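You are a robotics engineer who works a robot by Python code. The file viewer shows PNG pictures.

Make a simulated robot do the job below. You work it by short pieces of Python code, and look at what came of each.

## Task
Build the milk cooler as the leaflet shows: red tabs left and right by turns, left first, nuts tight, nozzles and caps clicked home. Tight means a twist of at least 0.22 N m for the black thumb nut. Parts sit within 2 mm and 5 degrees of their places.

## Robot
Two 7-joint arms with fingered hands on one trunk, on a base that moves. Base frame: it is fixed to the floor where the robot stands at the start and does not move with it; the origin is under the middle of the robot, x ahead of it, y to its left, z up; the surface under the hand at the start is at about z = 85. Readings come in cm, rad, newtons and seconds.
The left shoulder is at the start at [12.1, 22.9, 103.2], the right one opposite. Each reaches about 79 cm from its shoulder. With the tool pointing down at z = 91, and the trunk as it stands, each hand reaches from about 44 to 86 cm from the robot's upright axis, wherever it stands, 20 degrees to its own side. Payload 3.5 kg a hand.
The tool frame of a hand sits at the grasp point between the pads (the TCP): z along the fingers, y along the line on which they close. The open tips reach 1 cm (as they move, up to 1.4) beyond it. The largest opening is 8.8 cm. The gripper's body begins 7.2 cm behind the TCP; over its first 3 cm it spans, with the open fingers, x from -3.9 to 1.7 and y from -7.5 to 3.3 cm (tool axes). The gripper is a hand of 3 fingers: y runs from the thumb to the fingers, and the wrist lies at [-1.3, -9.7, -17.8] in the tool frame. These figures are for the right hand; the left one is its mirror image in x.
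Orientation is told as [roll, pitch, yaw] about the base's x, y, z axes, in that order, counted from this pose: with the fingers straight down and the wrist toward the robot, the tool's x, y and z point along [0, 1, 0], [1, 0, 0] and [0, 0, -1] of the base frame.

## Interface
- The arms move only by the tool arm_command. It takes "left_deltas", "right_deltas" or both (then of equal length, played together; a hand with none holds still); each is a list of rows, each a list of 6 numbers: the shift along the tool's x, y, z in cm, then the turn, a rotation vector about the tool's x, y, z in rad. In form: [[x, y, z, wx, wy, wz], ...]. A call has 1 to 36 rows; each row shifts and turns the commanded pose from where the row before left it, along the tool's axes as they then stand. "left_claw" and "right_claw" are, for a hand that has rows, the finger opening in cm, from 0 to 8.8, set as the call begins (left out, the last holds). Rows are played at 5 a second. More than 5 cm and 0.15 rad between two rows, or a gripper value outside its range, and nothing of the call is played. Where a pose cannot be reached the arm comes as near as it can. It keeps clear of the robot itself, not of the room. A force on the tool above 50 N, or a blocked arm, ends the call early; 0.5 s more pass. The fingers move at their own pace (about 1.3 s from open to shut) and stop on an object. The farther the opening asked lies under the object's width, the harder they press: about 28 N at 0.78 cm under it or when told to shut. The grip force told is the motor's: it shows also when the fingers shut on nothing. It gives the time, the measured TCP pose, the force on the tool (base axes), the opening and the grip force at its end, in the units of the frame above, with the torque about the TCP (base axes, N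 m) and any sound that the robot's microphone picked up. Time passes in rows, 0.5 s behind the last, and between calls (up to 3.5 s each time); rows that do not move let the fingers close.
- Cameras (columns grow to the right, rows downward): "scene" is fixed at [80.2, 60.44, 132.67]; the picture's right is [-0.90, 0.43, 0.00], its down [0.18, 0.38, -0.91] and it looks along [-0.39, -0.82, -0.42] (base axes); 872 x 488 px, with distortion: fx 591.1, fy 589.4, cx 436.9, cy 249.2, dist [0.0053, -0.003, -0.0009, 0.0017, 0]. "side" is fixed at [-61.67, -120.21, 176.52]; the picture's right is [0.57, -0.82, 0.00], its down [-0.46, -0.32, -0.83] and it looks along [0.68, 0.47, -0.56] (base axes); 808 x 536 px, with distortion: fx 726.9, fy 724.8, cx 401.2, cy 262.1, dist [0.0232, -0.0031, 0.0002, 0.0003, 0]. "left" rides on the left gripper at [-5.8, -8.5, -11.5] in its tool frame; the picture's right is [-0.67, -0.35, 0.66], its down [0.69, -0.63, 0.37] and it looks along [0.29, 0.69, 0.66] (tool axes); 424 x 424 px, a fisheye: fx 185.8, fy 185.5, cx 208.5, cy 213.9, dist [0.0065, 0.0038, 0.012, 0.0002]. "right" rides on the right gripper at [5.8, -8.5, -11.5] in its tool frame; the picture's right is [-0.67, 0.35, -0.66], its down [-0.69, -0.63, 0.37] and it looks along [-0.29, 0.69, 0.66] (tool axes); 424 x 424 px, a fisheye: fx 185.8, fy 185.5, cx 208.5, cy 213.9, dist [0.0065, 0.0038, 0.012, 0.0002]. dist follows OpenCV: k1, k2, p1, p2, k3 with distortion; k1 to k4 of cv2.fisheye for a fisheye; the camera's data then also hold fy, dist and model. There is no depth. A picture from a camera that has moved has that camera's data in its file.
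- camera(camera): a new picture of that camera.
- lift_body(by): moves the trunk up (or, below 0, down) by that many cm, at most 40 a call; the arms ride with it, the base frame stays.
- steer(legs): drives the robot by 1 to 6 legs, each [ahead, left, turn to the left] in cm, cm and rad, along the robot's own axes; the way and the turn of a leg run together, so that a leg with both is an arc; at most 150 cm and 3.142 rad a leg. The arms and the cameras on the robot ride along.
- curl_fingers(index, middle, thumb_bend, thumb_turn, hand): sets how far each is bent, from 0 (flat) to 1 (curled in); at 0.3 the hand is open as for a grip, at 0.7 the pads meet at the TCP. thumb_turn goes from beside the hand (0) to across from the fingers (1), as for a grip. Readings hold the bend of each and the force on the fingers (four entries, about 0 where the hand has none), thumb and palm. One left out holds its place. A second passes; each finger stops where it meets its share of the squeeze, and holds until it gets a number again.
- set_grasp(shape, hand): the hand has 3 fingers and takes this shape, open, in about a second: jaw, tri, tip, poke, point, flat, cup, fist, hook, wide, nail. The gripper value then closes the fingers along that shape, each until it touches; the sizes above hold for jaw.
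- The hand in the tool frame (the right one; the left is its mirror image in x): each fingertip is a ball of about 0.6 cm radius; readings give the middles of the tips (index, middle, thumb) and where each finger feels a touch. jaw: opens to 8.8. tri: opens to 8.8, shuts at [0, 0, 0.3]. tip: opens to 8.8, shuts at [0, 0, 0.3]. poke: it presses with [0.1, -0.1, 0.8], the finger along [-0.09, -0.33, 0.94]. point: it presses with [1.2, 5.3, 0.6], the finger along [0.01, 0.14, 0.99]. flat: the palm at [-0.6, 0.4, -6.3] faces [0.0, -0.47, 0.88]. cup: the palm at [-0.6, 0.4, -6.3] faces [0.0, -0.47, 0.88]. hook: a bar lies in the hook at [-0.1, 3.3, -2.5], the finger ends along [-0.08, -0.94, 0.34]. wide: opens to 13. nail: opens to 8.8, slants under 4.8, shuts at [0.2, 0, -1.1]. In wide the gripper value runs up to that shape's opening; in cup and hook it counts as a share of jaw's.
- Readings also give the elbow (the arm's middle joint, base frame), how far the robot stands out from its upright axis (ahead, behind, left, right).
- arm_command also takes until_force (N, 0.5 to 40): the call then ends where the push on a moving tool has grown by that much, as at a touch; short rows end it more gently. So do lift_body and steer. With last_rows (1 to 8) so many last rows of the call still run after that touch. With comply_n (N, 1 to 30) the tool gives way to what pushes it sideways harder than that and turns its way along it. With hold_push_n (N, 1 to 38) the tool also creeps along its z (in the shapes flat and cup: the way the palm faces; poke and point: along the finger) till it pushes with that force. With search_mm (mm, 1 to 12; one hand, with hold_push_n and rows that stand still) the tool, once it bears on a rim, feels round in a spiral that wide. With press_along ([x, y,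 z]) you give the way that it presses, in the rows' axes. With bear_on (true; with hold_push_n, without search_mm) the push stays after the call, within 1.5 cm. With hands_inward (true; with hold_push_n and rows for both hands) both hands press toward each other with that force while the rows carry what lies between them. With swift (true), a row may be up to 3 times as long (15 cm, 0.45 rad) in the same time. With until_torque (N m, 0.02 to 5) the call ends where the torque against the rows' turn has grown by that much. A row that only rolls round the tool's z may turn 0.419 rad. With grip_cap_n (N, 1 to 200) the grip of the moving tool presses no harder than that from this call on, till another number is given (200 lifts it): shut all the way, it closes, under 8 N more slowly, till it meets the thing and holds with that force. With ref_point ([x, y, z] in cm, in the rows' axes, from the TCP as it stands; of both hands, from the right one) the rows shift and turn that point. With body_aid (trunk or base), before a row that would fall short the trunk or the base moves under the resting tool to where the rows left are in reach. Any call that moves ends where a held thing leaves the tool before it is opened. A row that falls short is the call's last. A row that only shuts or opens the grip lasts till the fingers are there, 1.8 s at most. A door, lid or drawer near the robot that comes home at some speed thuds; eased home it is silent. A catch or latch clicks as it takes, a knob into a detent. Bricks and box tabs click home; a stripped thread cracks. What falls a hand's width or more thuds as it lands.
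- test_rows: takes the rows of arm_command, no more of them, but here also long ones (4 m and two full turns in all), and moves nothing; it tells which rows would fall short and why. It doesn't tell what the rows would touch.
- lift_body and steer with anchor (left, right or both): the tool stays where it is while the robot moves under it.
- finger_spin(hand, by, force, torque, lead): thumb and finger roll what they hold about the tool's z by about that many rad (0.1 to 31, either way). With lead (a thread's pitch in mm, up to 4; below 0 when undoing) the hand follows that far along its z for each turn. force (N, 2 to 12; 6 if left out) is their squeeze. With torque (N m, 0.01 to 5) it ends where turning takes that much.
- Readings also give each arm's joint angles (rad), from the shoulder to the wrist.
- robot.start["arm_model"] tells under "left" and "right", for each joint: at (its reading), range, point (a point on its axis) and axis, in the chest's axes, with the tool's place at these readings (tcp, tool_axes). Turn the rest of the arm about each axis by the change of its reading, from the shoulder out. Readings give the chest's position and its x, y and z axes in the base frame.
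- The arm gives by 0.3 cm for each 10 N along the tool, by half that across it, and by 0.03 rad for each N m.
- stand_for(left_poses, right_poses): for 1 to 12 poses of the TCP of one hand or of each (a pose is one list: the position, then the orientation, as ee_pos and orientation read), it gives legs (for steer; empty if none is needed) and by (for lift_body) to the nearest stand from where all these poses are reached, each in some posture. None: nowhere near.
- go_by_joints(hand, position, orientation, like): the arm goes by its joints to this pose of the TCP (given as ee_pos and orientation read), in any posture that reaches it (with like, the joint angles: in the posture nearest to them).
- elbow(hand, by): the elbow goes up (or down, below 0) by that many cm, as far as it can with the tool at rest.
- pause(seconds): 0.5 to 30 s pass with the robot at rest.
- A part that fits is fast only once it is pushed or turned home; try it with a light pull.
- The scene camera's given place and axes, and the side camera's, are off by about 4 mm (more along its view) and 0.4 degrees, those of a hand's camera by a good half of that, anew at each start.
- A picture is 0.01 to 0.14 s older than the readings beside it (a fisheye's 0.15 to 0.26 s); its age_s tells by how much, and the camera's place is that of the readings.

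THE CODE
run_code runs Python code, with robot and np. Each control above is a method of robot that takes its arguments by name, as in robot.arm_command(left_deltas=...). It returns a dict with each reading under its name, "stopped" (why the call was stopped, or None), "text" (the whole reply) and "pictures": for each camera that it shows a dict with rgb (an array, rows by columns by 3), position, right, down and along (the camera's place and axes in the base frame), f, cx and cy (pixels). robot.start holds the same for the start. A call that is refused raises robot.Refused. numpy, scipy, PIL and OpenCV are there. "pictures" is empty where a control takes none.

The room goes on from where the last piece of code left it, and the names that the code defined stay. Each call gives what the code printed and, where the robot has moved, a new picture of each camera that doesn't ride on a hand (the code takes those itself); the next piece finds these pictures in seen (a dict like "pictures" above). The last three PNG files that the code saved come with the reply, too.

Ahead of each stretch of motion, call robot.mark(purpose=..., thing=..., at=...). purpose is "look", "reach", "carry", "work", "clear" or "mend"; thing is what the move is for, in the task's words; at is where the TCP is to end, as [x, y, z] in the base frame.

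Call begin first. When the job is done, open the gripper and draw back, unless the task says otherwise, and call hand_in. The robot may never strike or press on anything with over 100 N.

Request:
begin()

```text
The code runs in /workdir/runs/start0.
time_s: 0.0
left_ee_pos: [40.04, -6.49, 120.15]
left_orientation: [0.0, 0.002, -0.001]
left_force: [-0.4, 1.1, 0.1]
left_moment: [0.01, 0.01, -0.03]
left_finger_gap: 8.76
left_gripper_force: 0.1
left_shape: jaw
left_bend: [0.3, 0.3, 0.3, 0.97]
left_finger forces: [0.1, 0.0, 0.0, 0.0, 0.0, 0.0]
left_fingertips: [[-0.48, 4.89, 0.15], [0.91, 5.06, 0.31], [0.04, -5.05, 0.04]]
left_joint angles: [2.965, 0.668, -1.489, 1.422, 2.697, -2.086, 2.091]
left_elbow: [26.18, 22.44, 130.1]
right_ee_pos: [37.6, -41.62, 111.64]
right_orientation: [0.002, 0.002, 0.0]
right_force: [0.0, 0.3, -0.1]
right_moment: [0.02, -0.01, 0.0]
right_finger_gap: 8.76
right_gripper_force: 0.1
right_shape: jaw
right_bend: [0.3, 0.3, 0.3, 0.97]
right_finger forces: [0.0, 0.0, 0.0, 0.0, 0.0, 0.0]
right_fingertips: [[0.48, 4.91, 0.21], [-0.86, 5.05, 0.26], [0.07, -4.99, 0.13]]
right_joint angles: [-0.262, 1.744, 1.58, 1.883, 2.674, -2.346, 1.367]
right_elbow: [12.29, -53.01, 107.59]
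trunk travel left (down, up): [-10.0, 35.5]
robot x, y, heading: [-0.23, 0.09, -0.002]
stands out: [46.4, 24.1, 29.1, 59.9]
chest position: [7.07, -0.25, 100.89]
chest axes: [[0.9452, 0.0006, -0.3266], [0.0, 1.0, 0.0018], [0.3266, -0.0017, 0.9452]]
at 0 s; pictures: scene, side
```

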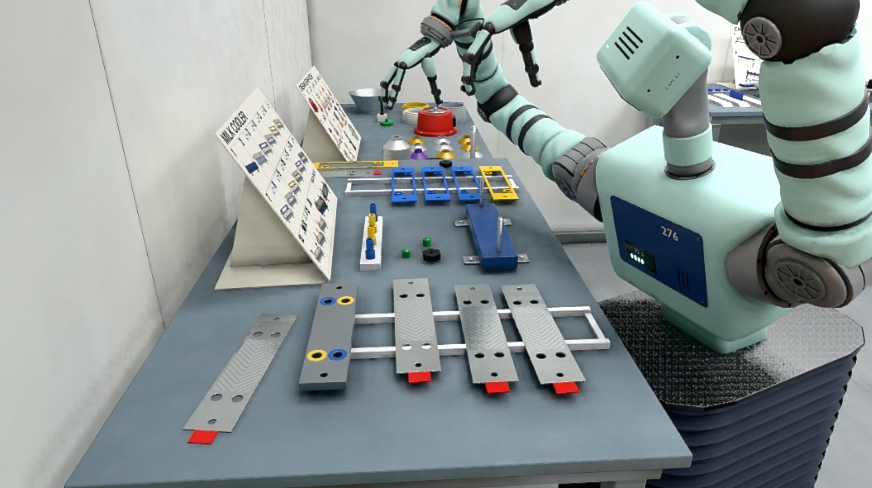

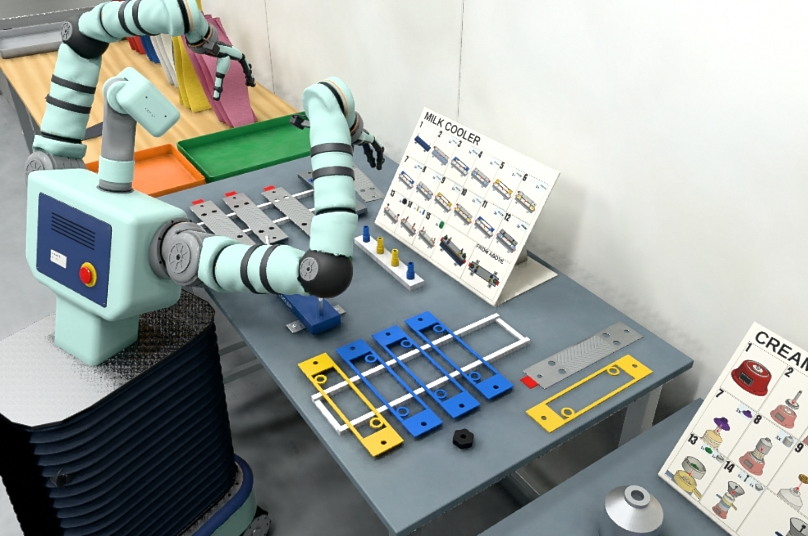

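```python
from PIL import Image
import cv2, os
print(robot.start.keys())
print({k:(v if k!='pictures' else None) for k,v in robot.start.items() if k not in('text',)})
P={}
for c in ['scene','side','left','right']:
    r=robot.camera(camera=c); P[c]=r['pictures'][c]
    print(c,{k:v for k,v in P[c].items() if k!='rgb'})
def save(name,rgb,box=None,s=2):
    im=Image.fromarray(rgb)
    if box: im=im.crop(box)
    im=im.resize((int(im.width*s),int(im.height*s)),Image.LANCZOS); im.save(name)
save('l.png',P['left']['rgb']); save('r.png',P['right']['rgb']); save('leaf.png',P['side']['rgb'],(370,95,570,315),5)
```

```text
dict_keys(['stopped', 'text', 'time_s', 'left_ee_pos', 'left_orientation', 'left_force', 'left_moment', 'left_finger_gap', 'left_gripper_force', 'left_shape', 'left_bend', 'left_finger forces', 'left_fingertips', 'left_joint angles', 'left_elbow', 'right_ee_pos', 'right_orientation', 'right_force', 'right_moment', 'right_finger_gap', 'right_gripper_force', 'right_shape', 'right_bend', 'right_finger forces', 'right_fingertips', 'right_joint angles', 'right_elbow', 'trunk travel left (down, up)', 'robot x, y, heading', 'stands out', 'chest position', 'chest axes', 'pictures', 'arm_model'])
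{'stopped': None, 'time_s': 0.0, 'left_ee_pos': [40.04, -6.49, 120.15], 'left_orientation': [0.0, 0.002, -0.001], 'left_force': [-0.4, 1.1, 0.1], 'left_moment': [0.01, 0.01, -0.03], 'left_finger_gap': 8.76, 'left_gripper_force': 0.1, 'left_shape': 'jaw', 'left_bend': [0.3, 0.3, 0.3, 0.97], 'left_finger forces': [0.1, 0.0, 0.0, 0.0, 0.0, 0.0], 'left_fingertips': [[-0.48, 4.89, 0.15], [0.91, 5.06, 0.31], [0.04, -5.05, 0.04]], 'left_joint angles': [2.965, 0.668, -1.489, 1.422, 2.697, -2.086, 2.091], 'left_elbow': [26.18, 22.44, 130.1], 'right_ee_pos': [37.6, -41.62, 111.64], 'right_orientation': [0.002, 0.002, 0.0], 'right_force': [0.0, 0.3, -0.1], 'right_moment': [0.02, -0.01, 0.0], 'right_finger_gap': 8.76, 'right_gripper_force': 0.1, 'right_shape': 'jaw', 'right_bend': [0.3, 0.3, 0.3, 0.97], 'right_finger forces': [0.0, 0.0, 0.0, 0.0, 0.0, 0.0], 'right_fingertips': [[0.48, 4.91, 0.21], [-0.86, 5.05, 0.26], [0.07, -4.99, 0.13]], 'right_joint angles': [-0.262, 1.744, 1.58, 1.883, 2.674, -2.346, 1.367], 'right_elbow': [12.29, -53.01, 107.59], 'trunk travel left (down, up)': [-10.0, 35.5], 'robot x, y, heading': [-0.23, 0.09, -0.002], 'stands out': [46.4, 24.1, 29.1, 59.9], 'chest position': [7.07, -0.25, 100.89], 'chest axes': [[0.9452, 0.0006, -0.3266], [0.0, 1.0, 0.0018], [0.3266, -0.0017, 0.9452]], 'pictures': None, 'arm_model': {'left': {'at': [2.96619, 0.66846, -1.48859, 1.42157, 2.69618, -2.08497, 2.09056], 'range': [[-1.15192, 2.96706], [-0.40143, 2.56563], [-2.56563, 2.56563], [0.03491, 2.51327], [-2.86234, 2.86234], [-2.86234, 2.86234], [-3.00197, 3.00197]], 'point': [[3.66, 17.48, 0.01], [4.0, 23.06, 3.78], [5.44, 23.73, 12.67], [8.75, 22.41, 33.65], [9.26, 14.14, 38.47], [9.36, -4.81, 42.82], [13.93, -4.82, 39.76]], 'axis': [[0.0004, -0.9558, -0.2939], [-0.9852,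 -0.0507, 0.1637], [-0.1597, -0.0743, -0.9844], [0.987, -0.0312, -0.1578], [-0.005, 0.9747, -0.2237], [-0.8337, 0.4291, -0.3475], [-0.8309, 0.0018, 0.5564]], 'slides': [False, False, False, False, False, False, False], 'tcp': [24.35, -6.12, 29.21], 'tool_axes': [[0.0001, 1.0, -0.003], [0.9444, 0.0008, 0.3287], [0.3287, -0.0029, -0.9444]]}, 'right': {'at': [-0.26145, 1.74376, 1.57935, 1.88251, 2.67419, -2.34625, 1.36677], 'range': [[-1.15192, 2.96706], [-0.40143, 2.56563], [-2.56563, 2.56563], [0.03491, 2.51327], [-2.86234, 2.86234], [-2.86234, 2.86234], [-3.00197, 3.00197]], 'point': [[3.64, -17.12, 0.07], [3.12, -23.84, 0.14], [2.81, -32.73, 1.75], [2.81, -52.98, 8.26], [5.16, -51.35, 17.41], [9.9, -42.45, 34.03], [14.46, -42.46, 30.97]], 'axis': [[-0.0015, -0.9548, 0.2971], [-0.9668, 0.0774, 0.2437], [-0.0339, -0.9835, 0.1778], [-0.9689, 0.076, 0.2355], [0.2437, 0.458, 0.8549], [0.8876, -0.1752, 0.4259], [0.8304, -0.0019, -0.5571]], 'slides': [False, False, False, False, False, False, False], 'tcp': [24.88, -41.22, 20.41], 'tool_axes': [[0.0009, 1.0, -0.0021], [0.9447, -0.0001, 0.3279], [0.3279, -0.0023, -0.9447]]}}}
scene {'position': array([ 80.2 ,  60.44, 132.67]), 'right': array([-0.9044,  0.4266,  0.    ]), 'down': array([ 0.1789,  0.3792, -0.9078]), 'along': array([-0.3873, -0.8211, -0.4193]), 'f': 591.1, 'cx': 436.9, 'cy': 249.2, 'fy': 589.4, 'dist': array([ 0.0053, -0.003 , -0.0009,  0.0017,  0.    ]), 'model': 'radial', 'age_s': 0.073}
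side {'position': array([ -61.67, -120.21,  176.52]), 'right': array([ 0.5701, -0.8216,  0.    ]), 'down': array([-0.4581, -0.3179, -0.8301]), 'along': array([ 0.682 ,  0.4733, -0.5576]), 'f': 726.9, 'cx': 401.2, 'cy': 262.1, 'fy': 724.8, 'dist': array([ 0.0232, -0.0031,  0.0002,  0.0003,  0.    ]), 'model': 'radial', 'age_s': 0.076}
left {'position': array([ 31.62, -12.4 , 131.62]), 'right': array([-0.3487, -0.6692, -0.6562]), 'down': array([-0.63  ,  0.6858, -0.3645]), 'along': array([ 0.6939,  0.2863, -0.6608]), 'f': 185.8, 'cx': 208.5, 'cy': 213.9, 'fy': 185.5, 'dist': array([0.0065, 0.0038, 0.012 , 0.0002]), 'model': 'fisheye', 'age_s': 0.233}
right {'position': array([ 29.1 , -35.58, 123.09]), 'right': array([ 0.3505, -0.6708,  0.6537]), 'down': array([-0.63  , -0.6853, -0.3654]), 'along': array([ 0.693 , -0.2838, -0.6627]), 'f': 185.8, 'cx': 208.5, 'cy': 213.9, 'fy': 185.5, 'dist': array([0.0065, 0.0038, 0.012 , 0.0002]), 'model': 'fisheye', 'age_s': 0.168}
at 0 s; pictures: l.png, r.png, leaf.png
```

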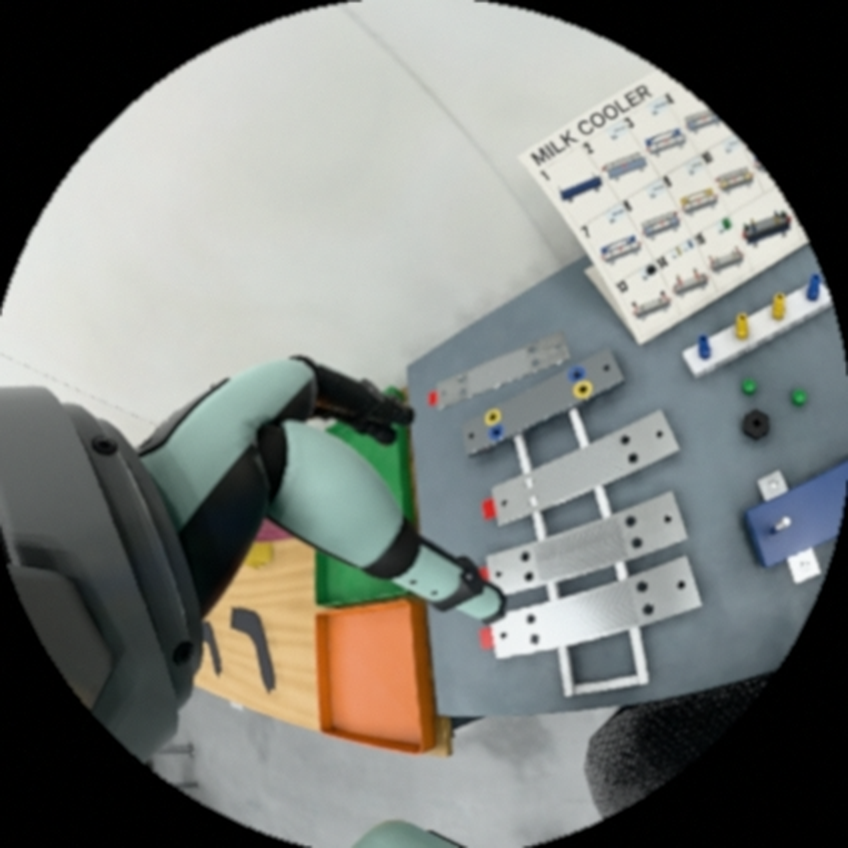

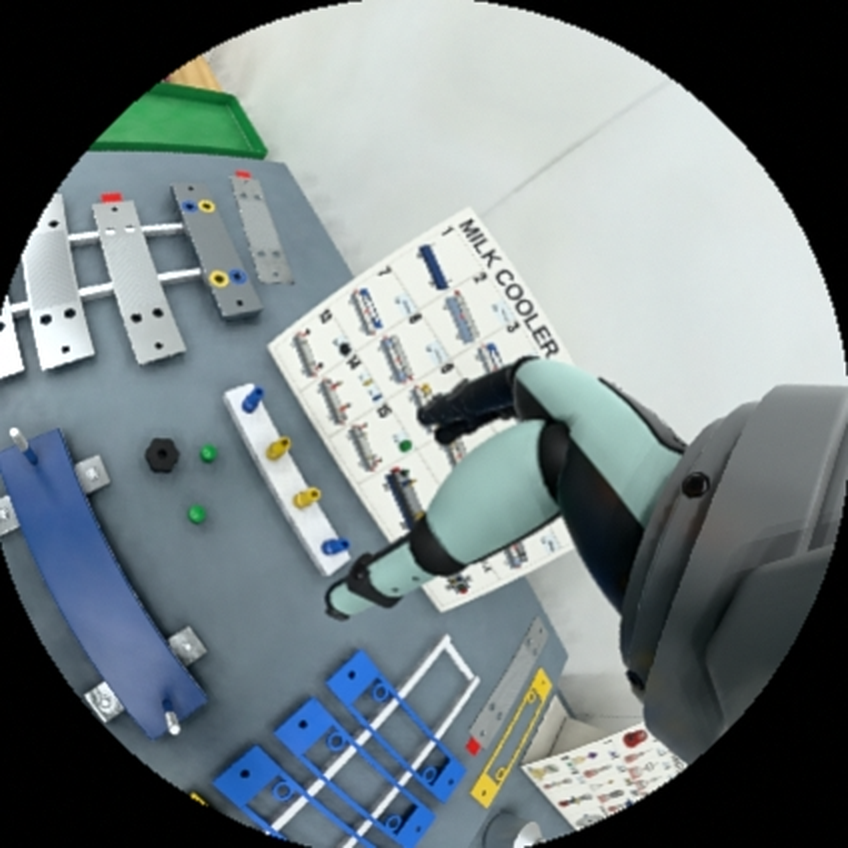

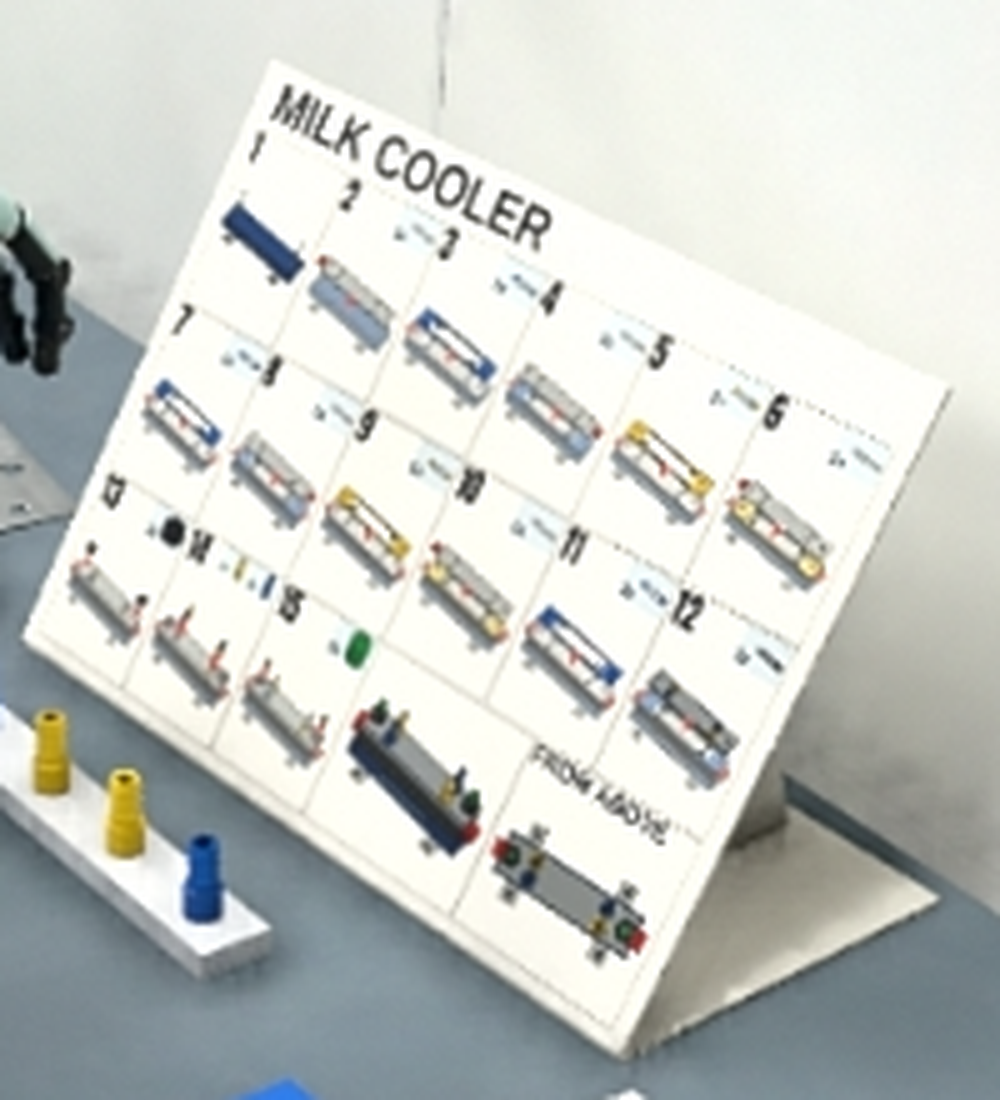

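```python
from scipy.spatial.transform import Rotation as Rot
from PIL import ImageDraw
np.set_printoptions(precision=3,suppress=True,linewidth=160)
def cax(c):
    M=np.array([c['right'],c['down'],c['along']],float)
    u,_,vt=np.linalg.svd(M); return u@vt
def proj(c,p):
    p=np.asarray(p,float); q=(p-c['position'])@cax(c).T
    d=c['dist']
    if c['model']=='fisheye':
        r=np.hypot(q[...,0],q[...,1])+1e-12; th=np.arctan2(r,q[...,2])
        td=th*(1+d[0]*th**2+d[1]*th**4+d[2]*th**6+d[3]*th**8)
        x=q[...,0]/r*td; y=q[...,1]/r*td
    else:
        a=q[...,0]/q[...,2]; b=q[...,1]/q[...,2]; r2=a*a+b*b
        k=1+d[0]*r2+d[1]*r2**2+d[4]*r2**3
        x=a*k+2*d[2]*a*b+d[3]*(r2+2*a*a); y=b*k+d[2]*(r2+2*b*b)+2*d[3]*a*b
    return np.stack([c['f']*x+c['cx'],c['fy']*y+c['cy']],-1)
def ray(c,uv):
    uv=np.asarray(uv,float); x=(uv[...,0]-c['cx'])/c['f']; y=(uv[...,1]-c['cy'])/c['fy']; d=c['dist']
    if c['model']=='fisheye':
        td=np.hypot(x,y)+1e-12; th=td.copy()
        for i in range(20):
            f=th*(1+d[0]*th**2+d[1]*th**4+d[2]*th**6+d[3]*th**8)-td
            th=th-f/(1+3*d[0]*th**2+5*d[1]*th**4+7*d[2]*th**6+9*d[3]*th**8)
        q=np.stack([x/td*np.sin(th),y/td*np.sin(th),np.cos(th)],-1)
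    else:
        a,b=x.copy(),y.copy()
        for i in range(10):
            r2=a*a+b*b;k=1+d[0]*r2+d[1]*r2**2+d[4]*r2**3
            a,b=(x-2*d[2]*a*b-d[3]*(r2+2*a*a))/k,(y-d[2]*(r2+2*b*b)-2*d[3]*a*b)/k
        q=np.stack([a,b,np.ones_like(a)],-1); q/=np.linalg.norm(q,axis=-1,keepdims=True)
    return q@cax(c)
def onz(c,uv,z):
    r=ray(c,uv); t=(z-c['position'][2])/r[...,2]
    return c['position']+r*t[...,None]
def tri(obs):
    A=np.zeros((3,3));b=np.zeros(3)
    for c,uv in obs:
        r=ray(c,uv);M=np.eye(3)-np.outer(r,r);A+=M;b+=M@c['position']
    p=np.linalg.solve(A,b)
    return p,[np.round(proj(c,p)-np.array(uv),1) for c,uv in obs]
def ortho(c,z,xr,yr,s=10,grid=5,name=None,marks=()):
    # picture: up=+x, left=+y
    xs=xr[1]-(np.arange(int((xr[1]-xr[0])*s))+.5)/s; ys=yr[1]-(np.arange(int((yr[1]-yr[0])*s))+.5)/s
    X,Y=np.meshgrid(xs,ys,indexing='ij'); uv=proj(c,np.stack([X,Y,np.full_like(X,z)],-1)).astype(np.float32)
    im=cv2.remap(c['rgb'],uv[...,0],uv[...,1],cv2.INTER_CUBIC)
    I=Image.fromarray(im); D=ImageDraw.Draw(I,'RGBA')
    if grid:
        for x in np.arange(np.ceil(xr[0]/grid)*grid,xr[1],grid):
            v=(xr[1]-x)*s; D.line([(0,v),(I.width,v)],fill=(255,0,255,60)); D.text((2,v),'%g'%x,fill=(255,0,0,255))
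        for y in np.arange(np.ceil(yr[0]/grid)*grid,yr[1],grid):
            u=(yr[1]-y)*s; D.line([(u,0),(u,I.height)],fill=(255,0,255,60)); D.text((u+1,2),'%g'%y,fill=(255,0,0,255))
    for m in marks:
        u=(yr[1]-m[1])*s; v=(xr[1]-m[0])*s; D.line([(u-5,v),(u+5,v)],fill=(0,255,0,255)); D.line([(u,v-5),(u,v+5)],fill=(0,255,0,255))
    if name: I.save(name)
    return I
def crop(c,box,s,name=None,pts=(),step=10):
    im=Image.fromarray(c['rgb']).crop(box); im=im.resize((int(im.width*s),int(im.height*s)),Image.BICUBIC)
    D=ImageDraw.Draw(im,'RGBA')
    if step:
        for u in range((box[0]//step+1)*step,box[2],step):
            a=(u-box[0]+.5)*s; D.line([(a,0),(a,6)],fill=(255,0,0,255)); D.text((a-8,7),str(u),fill=(255,0,0,255))
        for v in range((box[1]//step+1)*step,box[3],step):
            a=(v-box[1]+.5)*s; D.line([(0,a),(6,a)],fill=(255,0,0,255)); D.text((8,a-5),str(v),fill=(255,0,0,255))
    for p in pts:
        u,v=proj(c,p); u=(u-box[0]+.5)*s; v=(v-box[1]+.5)*s
        D.line([(u-5,v),(u+5,v)],fill=(0,255,0,255)); D.line([(u,v-5),(u,v+5)],fill=(0,255,0,255))
    if name: im.save(name)
    return im
ortho(P['scene'],85,(15,85),(-75,25),12,5,'o1.png'); ortho(P['side'],85,(15,85),(-75,25),12,5,'o2.png'); ortho(P['right'],85,(15,85),(-75,25),12,5,'o3.png')
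```

```text
at 0 s; pictures: o1.png, o2.png, o3.png
```

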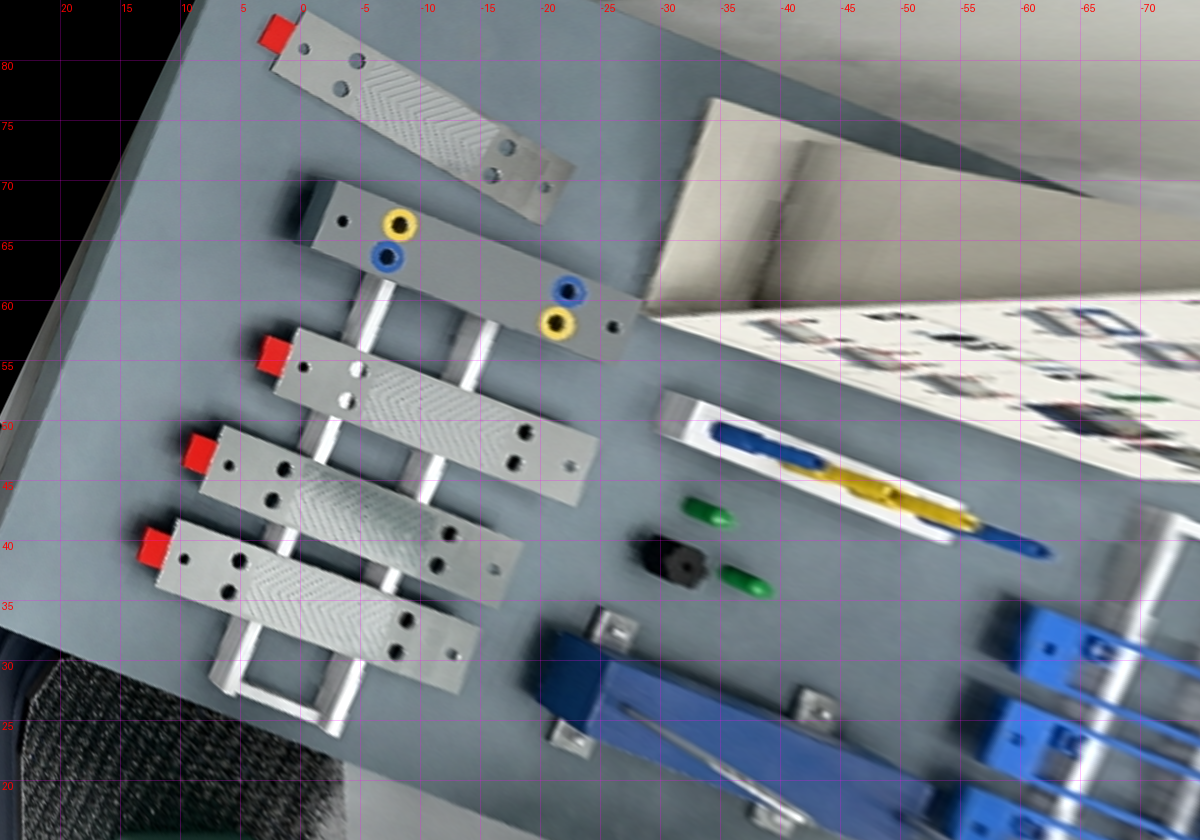

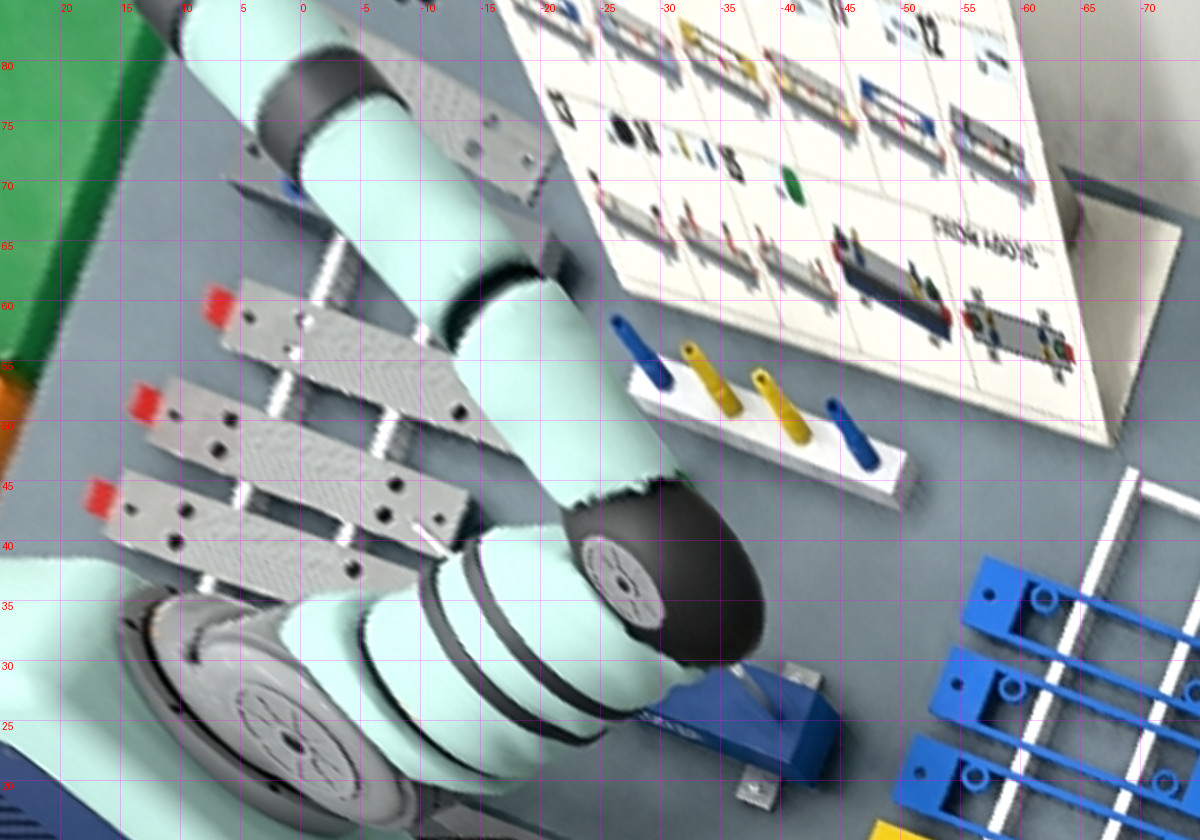

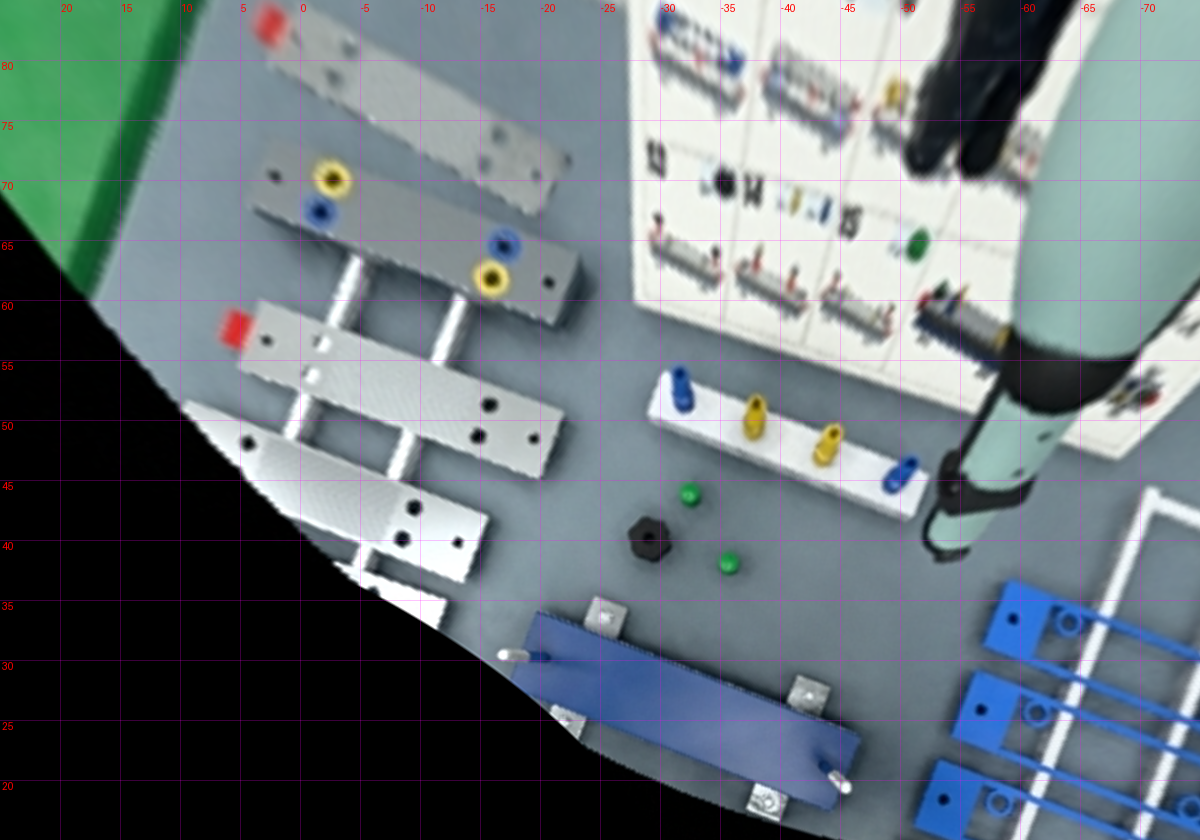

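```python
ortho(P['side'],85,(-15,60),(-115,-15),12,5,'o2.png')
crop(P['side'],(370,95,570,315),5,'c1.png')
crop(P['scene'],(160,60,660,470),2.6,'c2.png',step=20)
```

```text
at 0 s; pictures: o2.png, c1.png, c2.png
```

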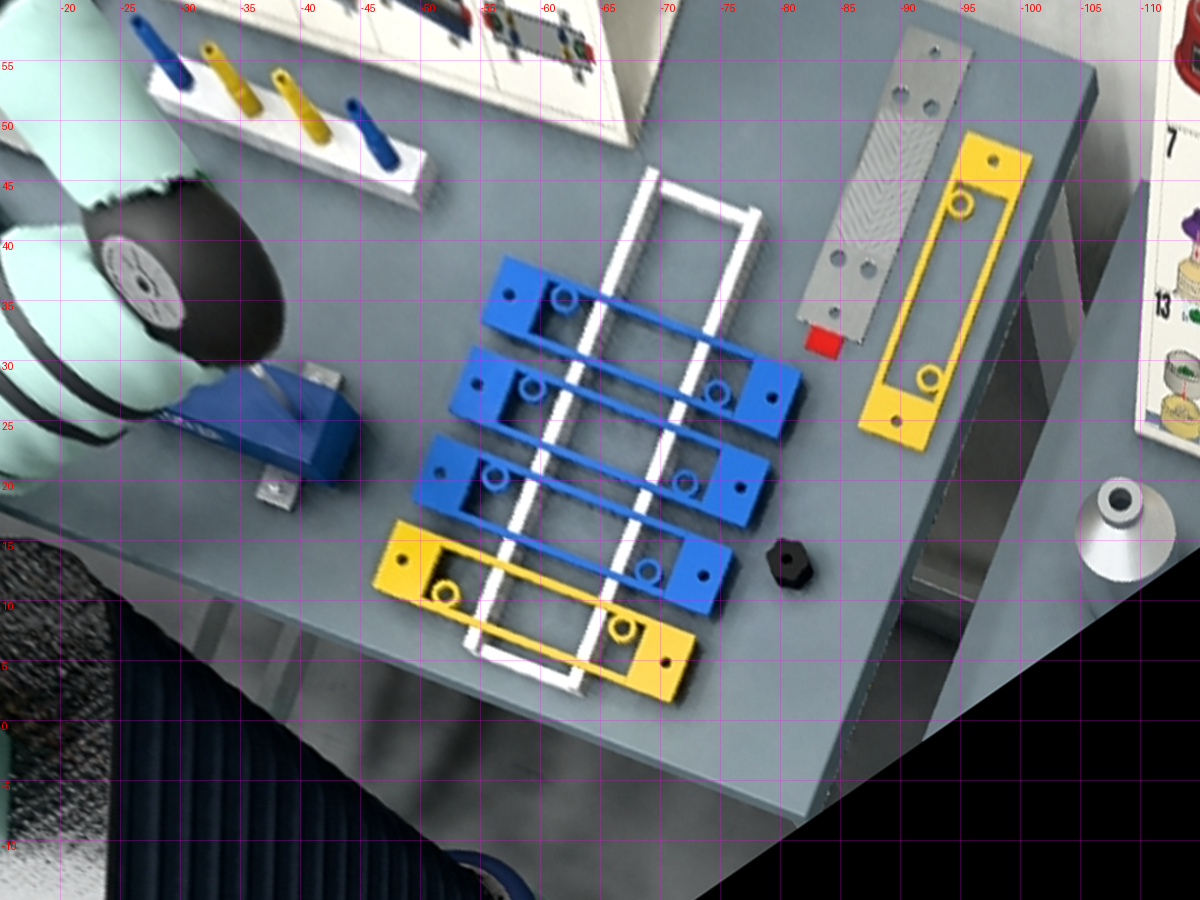

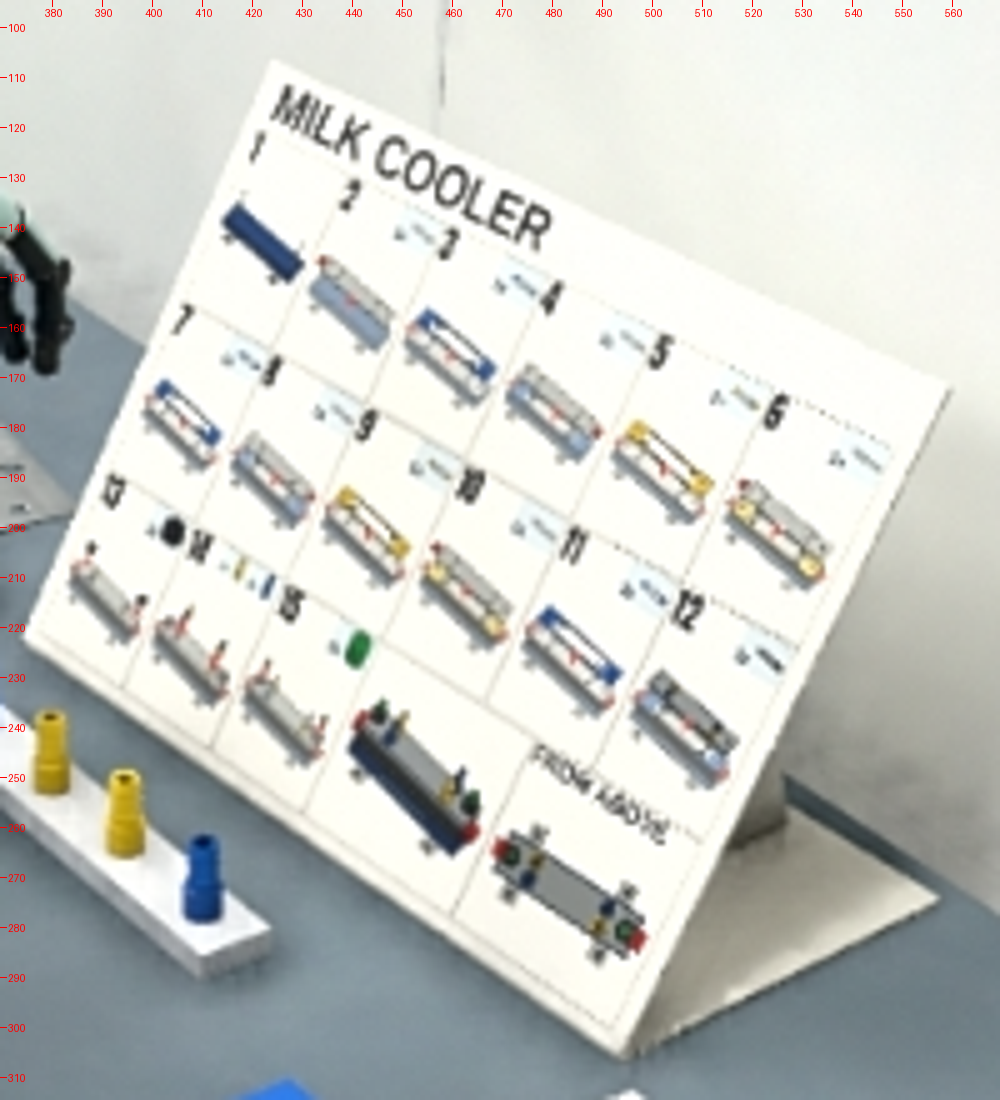

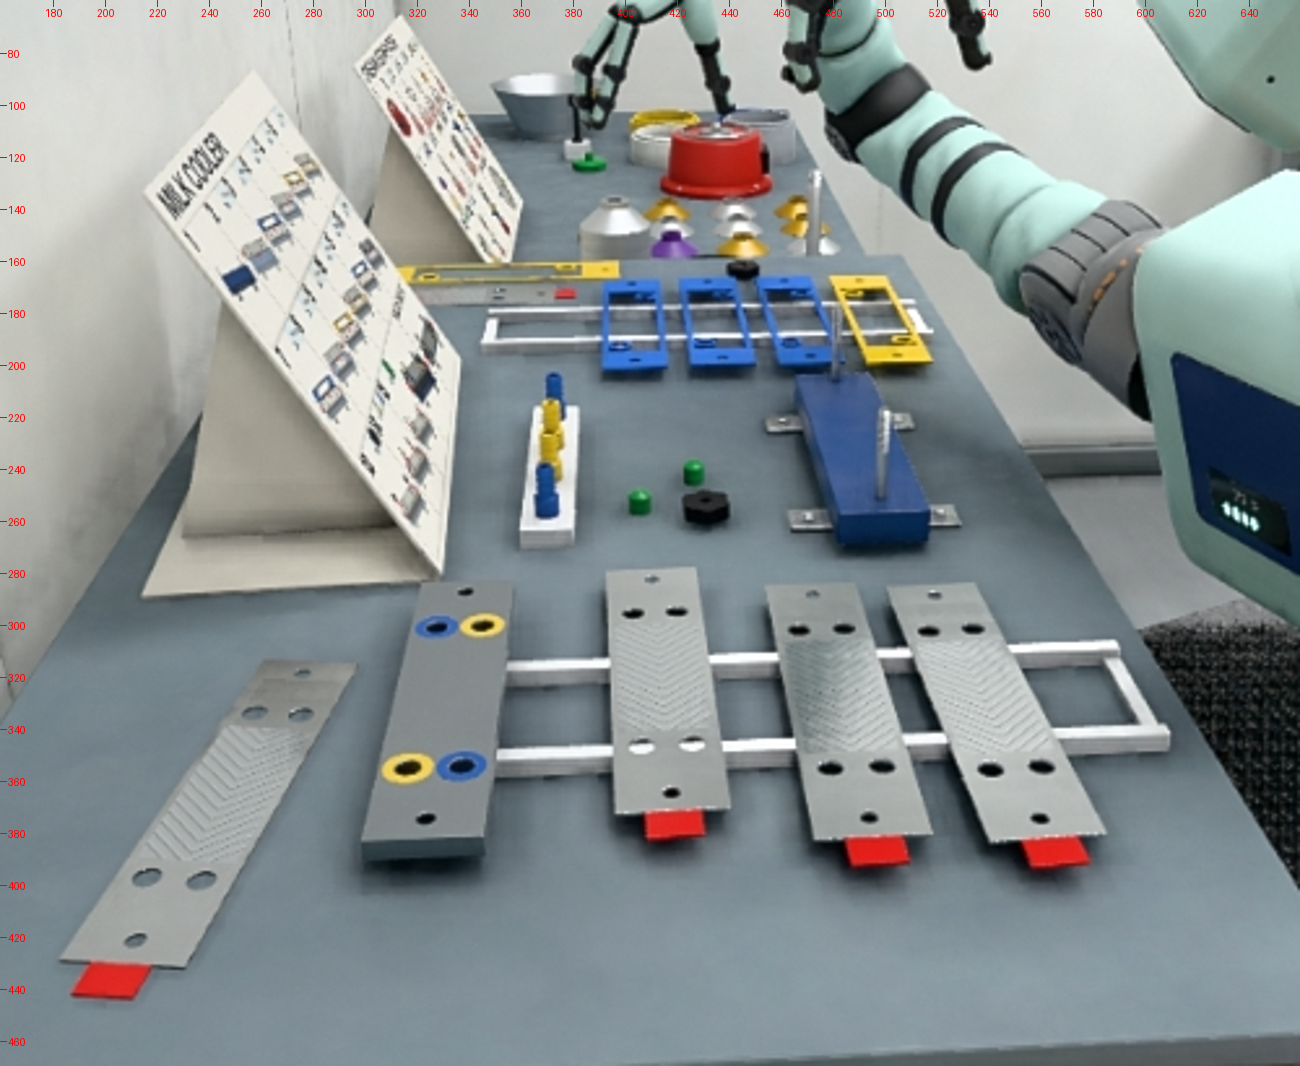

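```python
def avgpic(c,n=6):
    L=[robot.camera(camera=c)['pictures'][c] for i in range(n)]
    d=dict(L[-1]); d['rgb']=np.clip(np.mean([l['rgb'].astype(float) for l in L],0)+.5,0,255).astype(np.uint8)
    d['sd']=np.std([l['rgb'].astype(float) for l in L],0).mean()
    return d
P0={c:avgpic(c) for c in ['scene','side','left','right']}
print([P0[c]['sd'] for c in P0])
crop(P0['scene'],(340,110,540,290),6,'c1.png')
crop(P0['right'],(0,180,200,400),5,'c2.png')
crop(P0['side'],(260,220,440,360),6,'c3.png')
```

```text
[np.float64(0.6650658084240093), np.float64(0.6698413652388446), np.float64(3.2623857374509626), np.float64(7.645765196643954)]
at 0 s; pictures: c1.png, c2.png, c3.png
```

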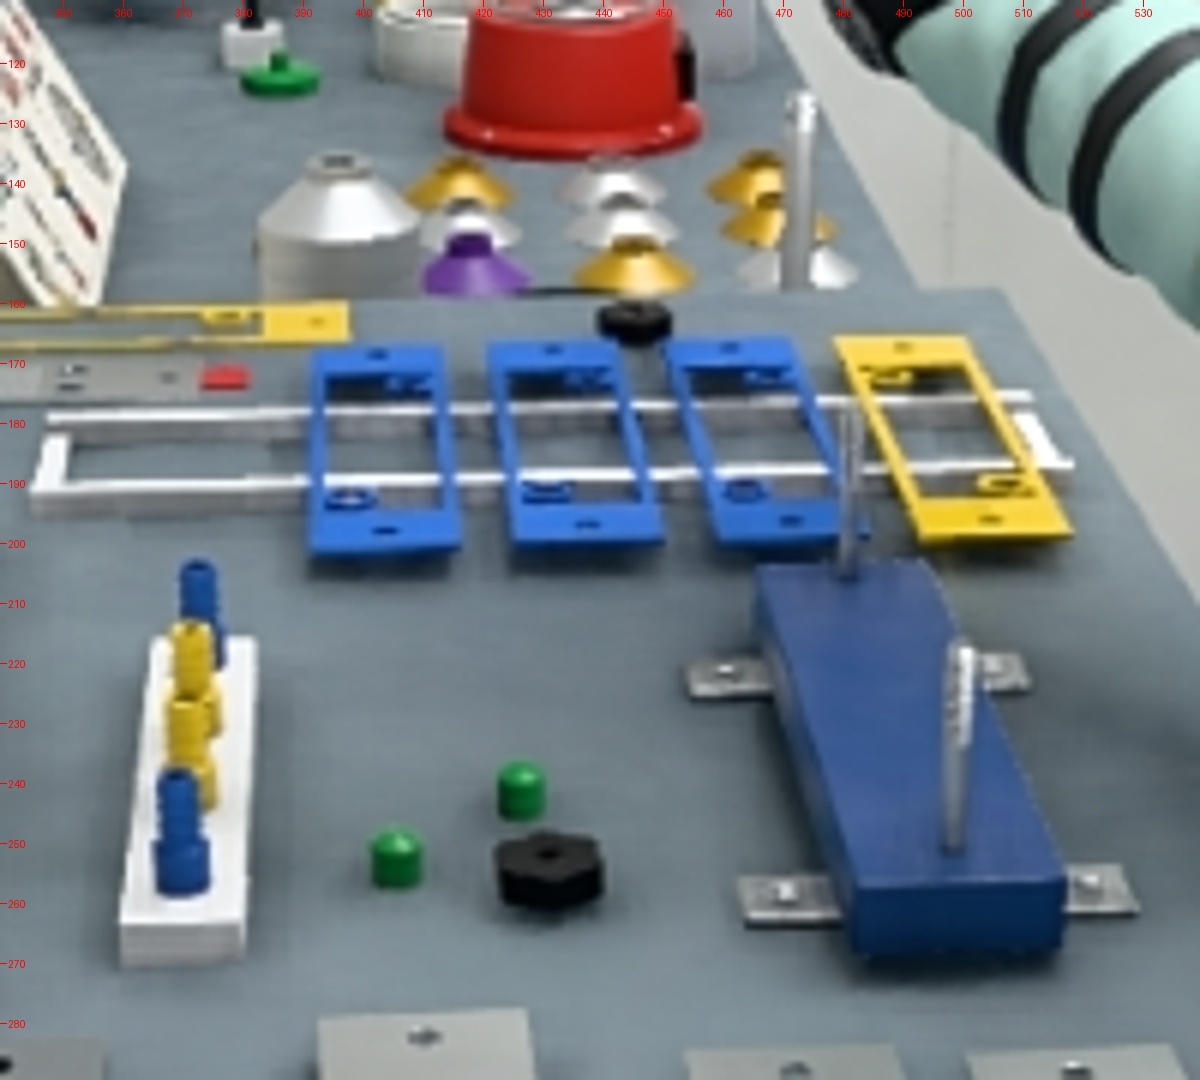

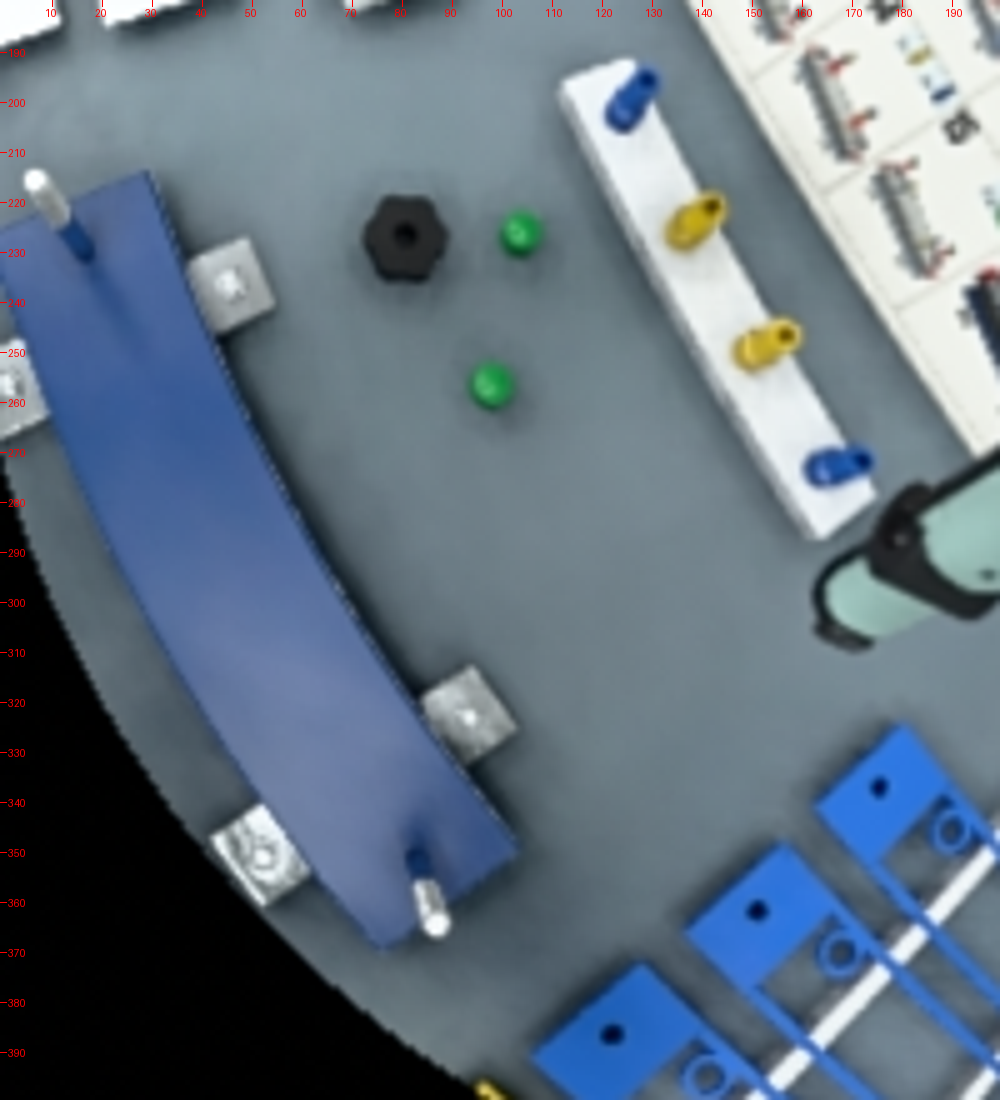

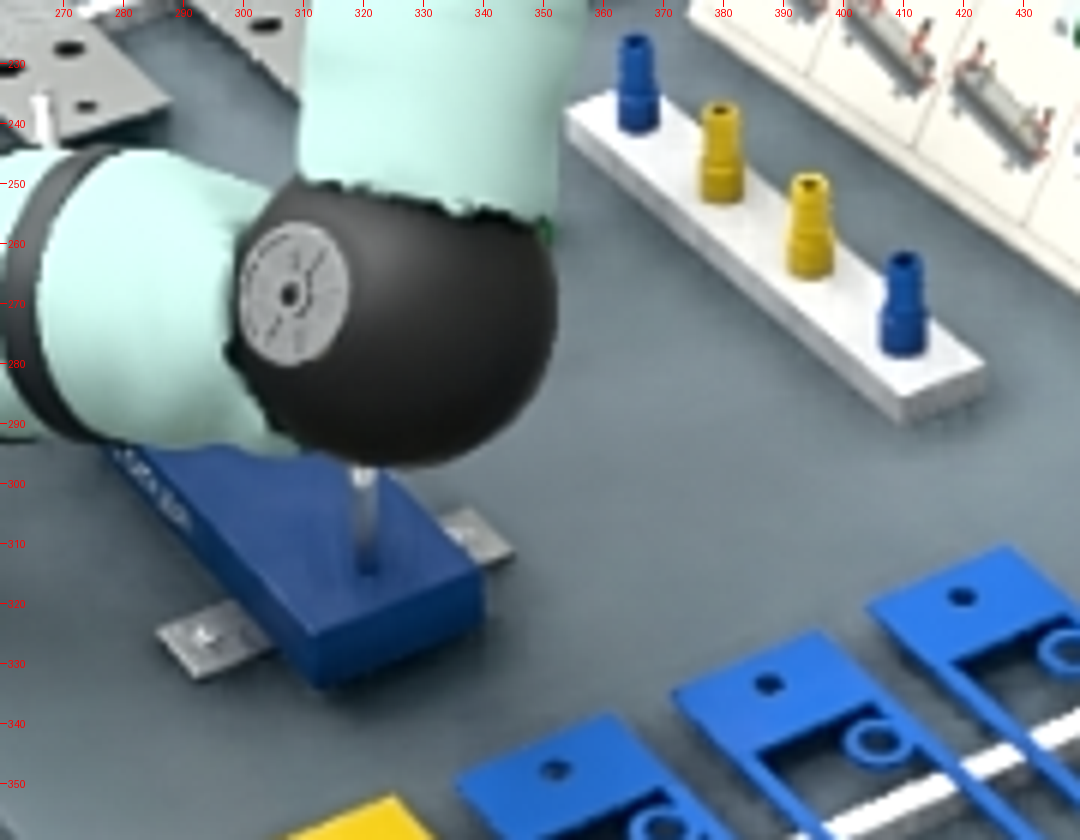

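```python
crop(P0['left'],(200,150,424,360),5,'c1.png')
crop(P0['right'],(0,70,170,200),7,'c2.png')
crop(P0['side'],(180,170,400,280),6,'c3.png')
```

```text
at 0 s; pictures: c1.png, c2.png, c3.png
```

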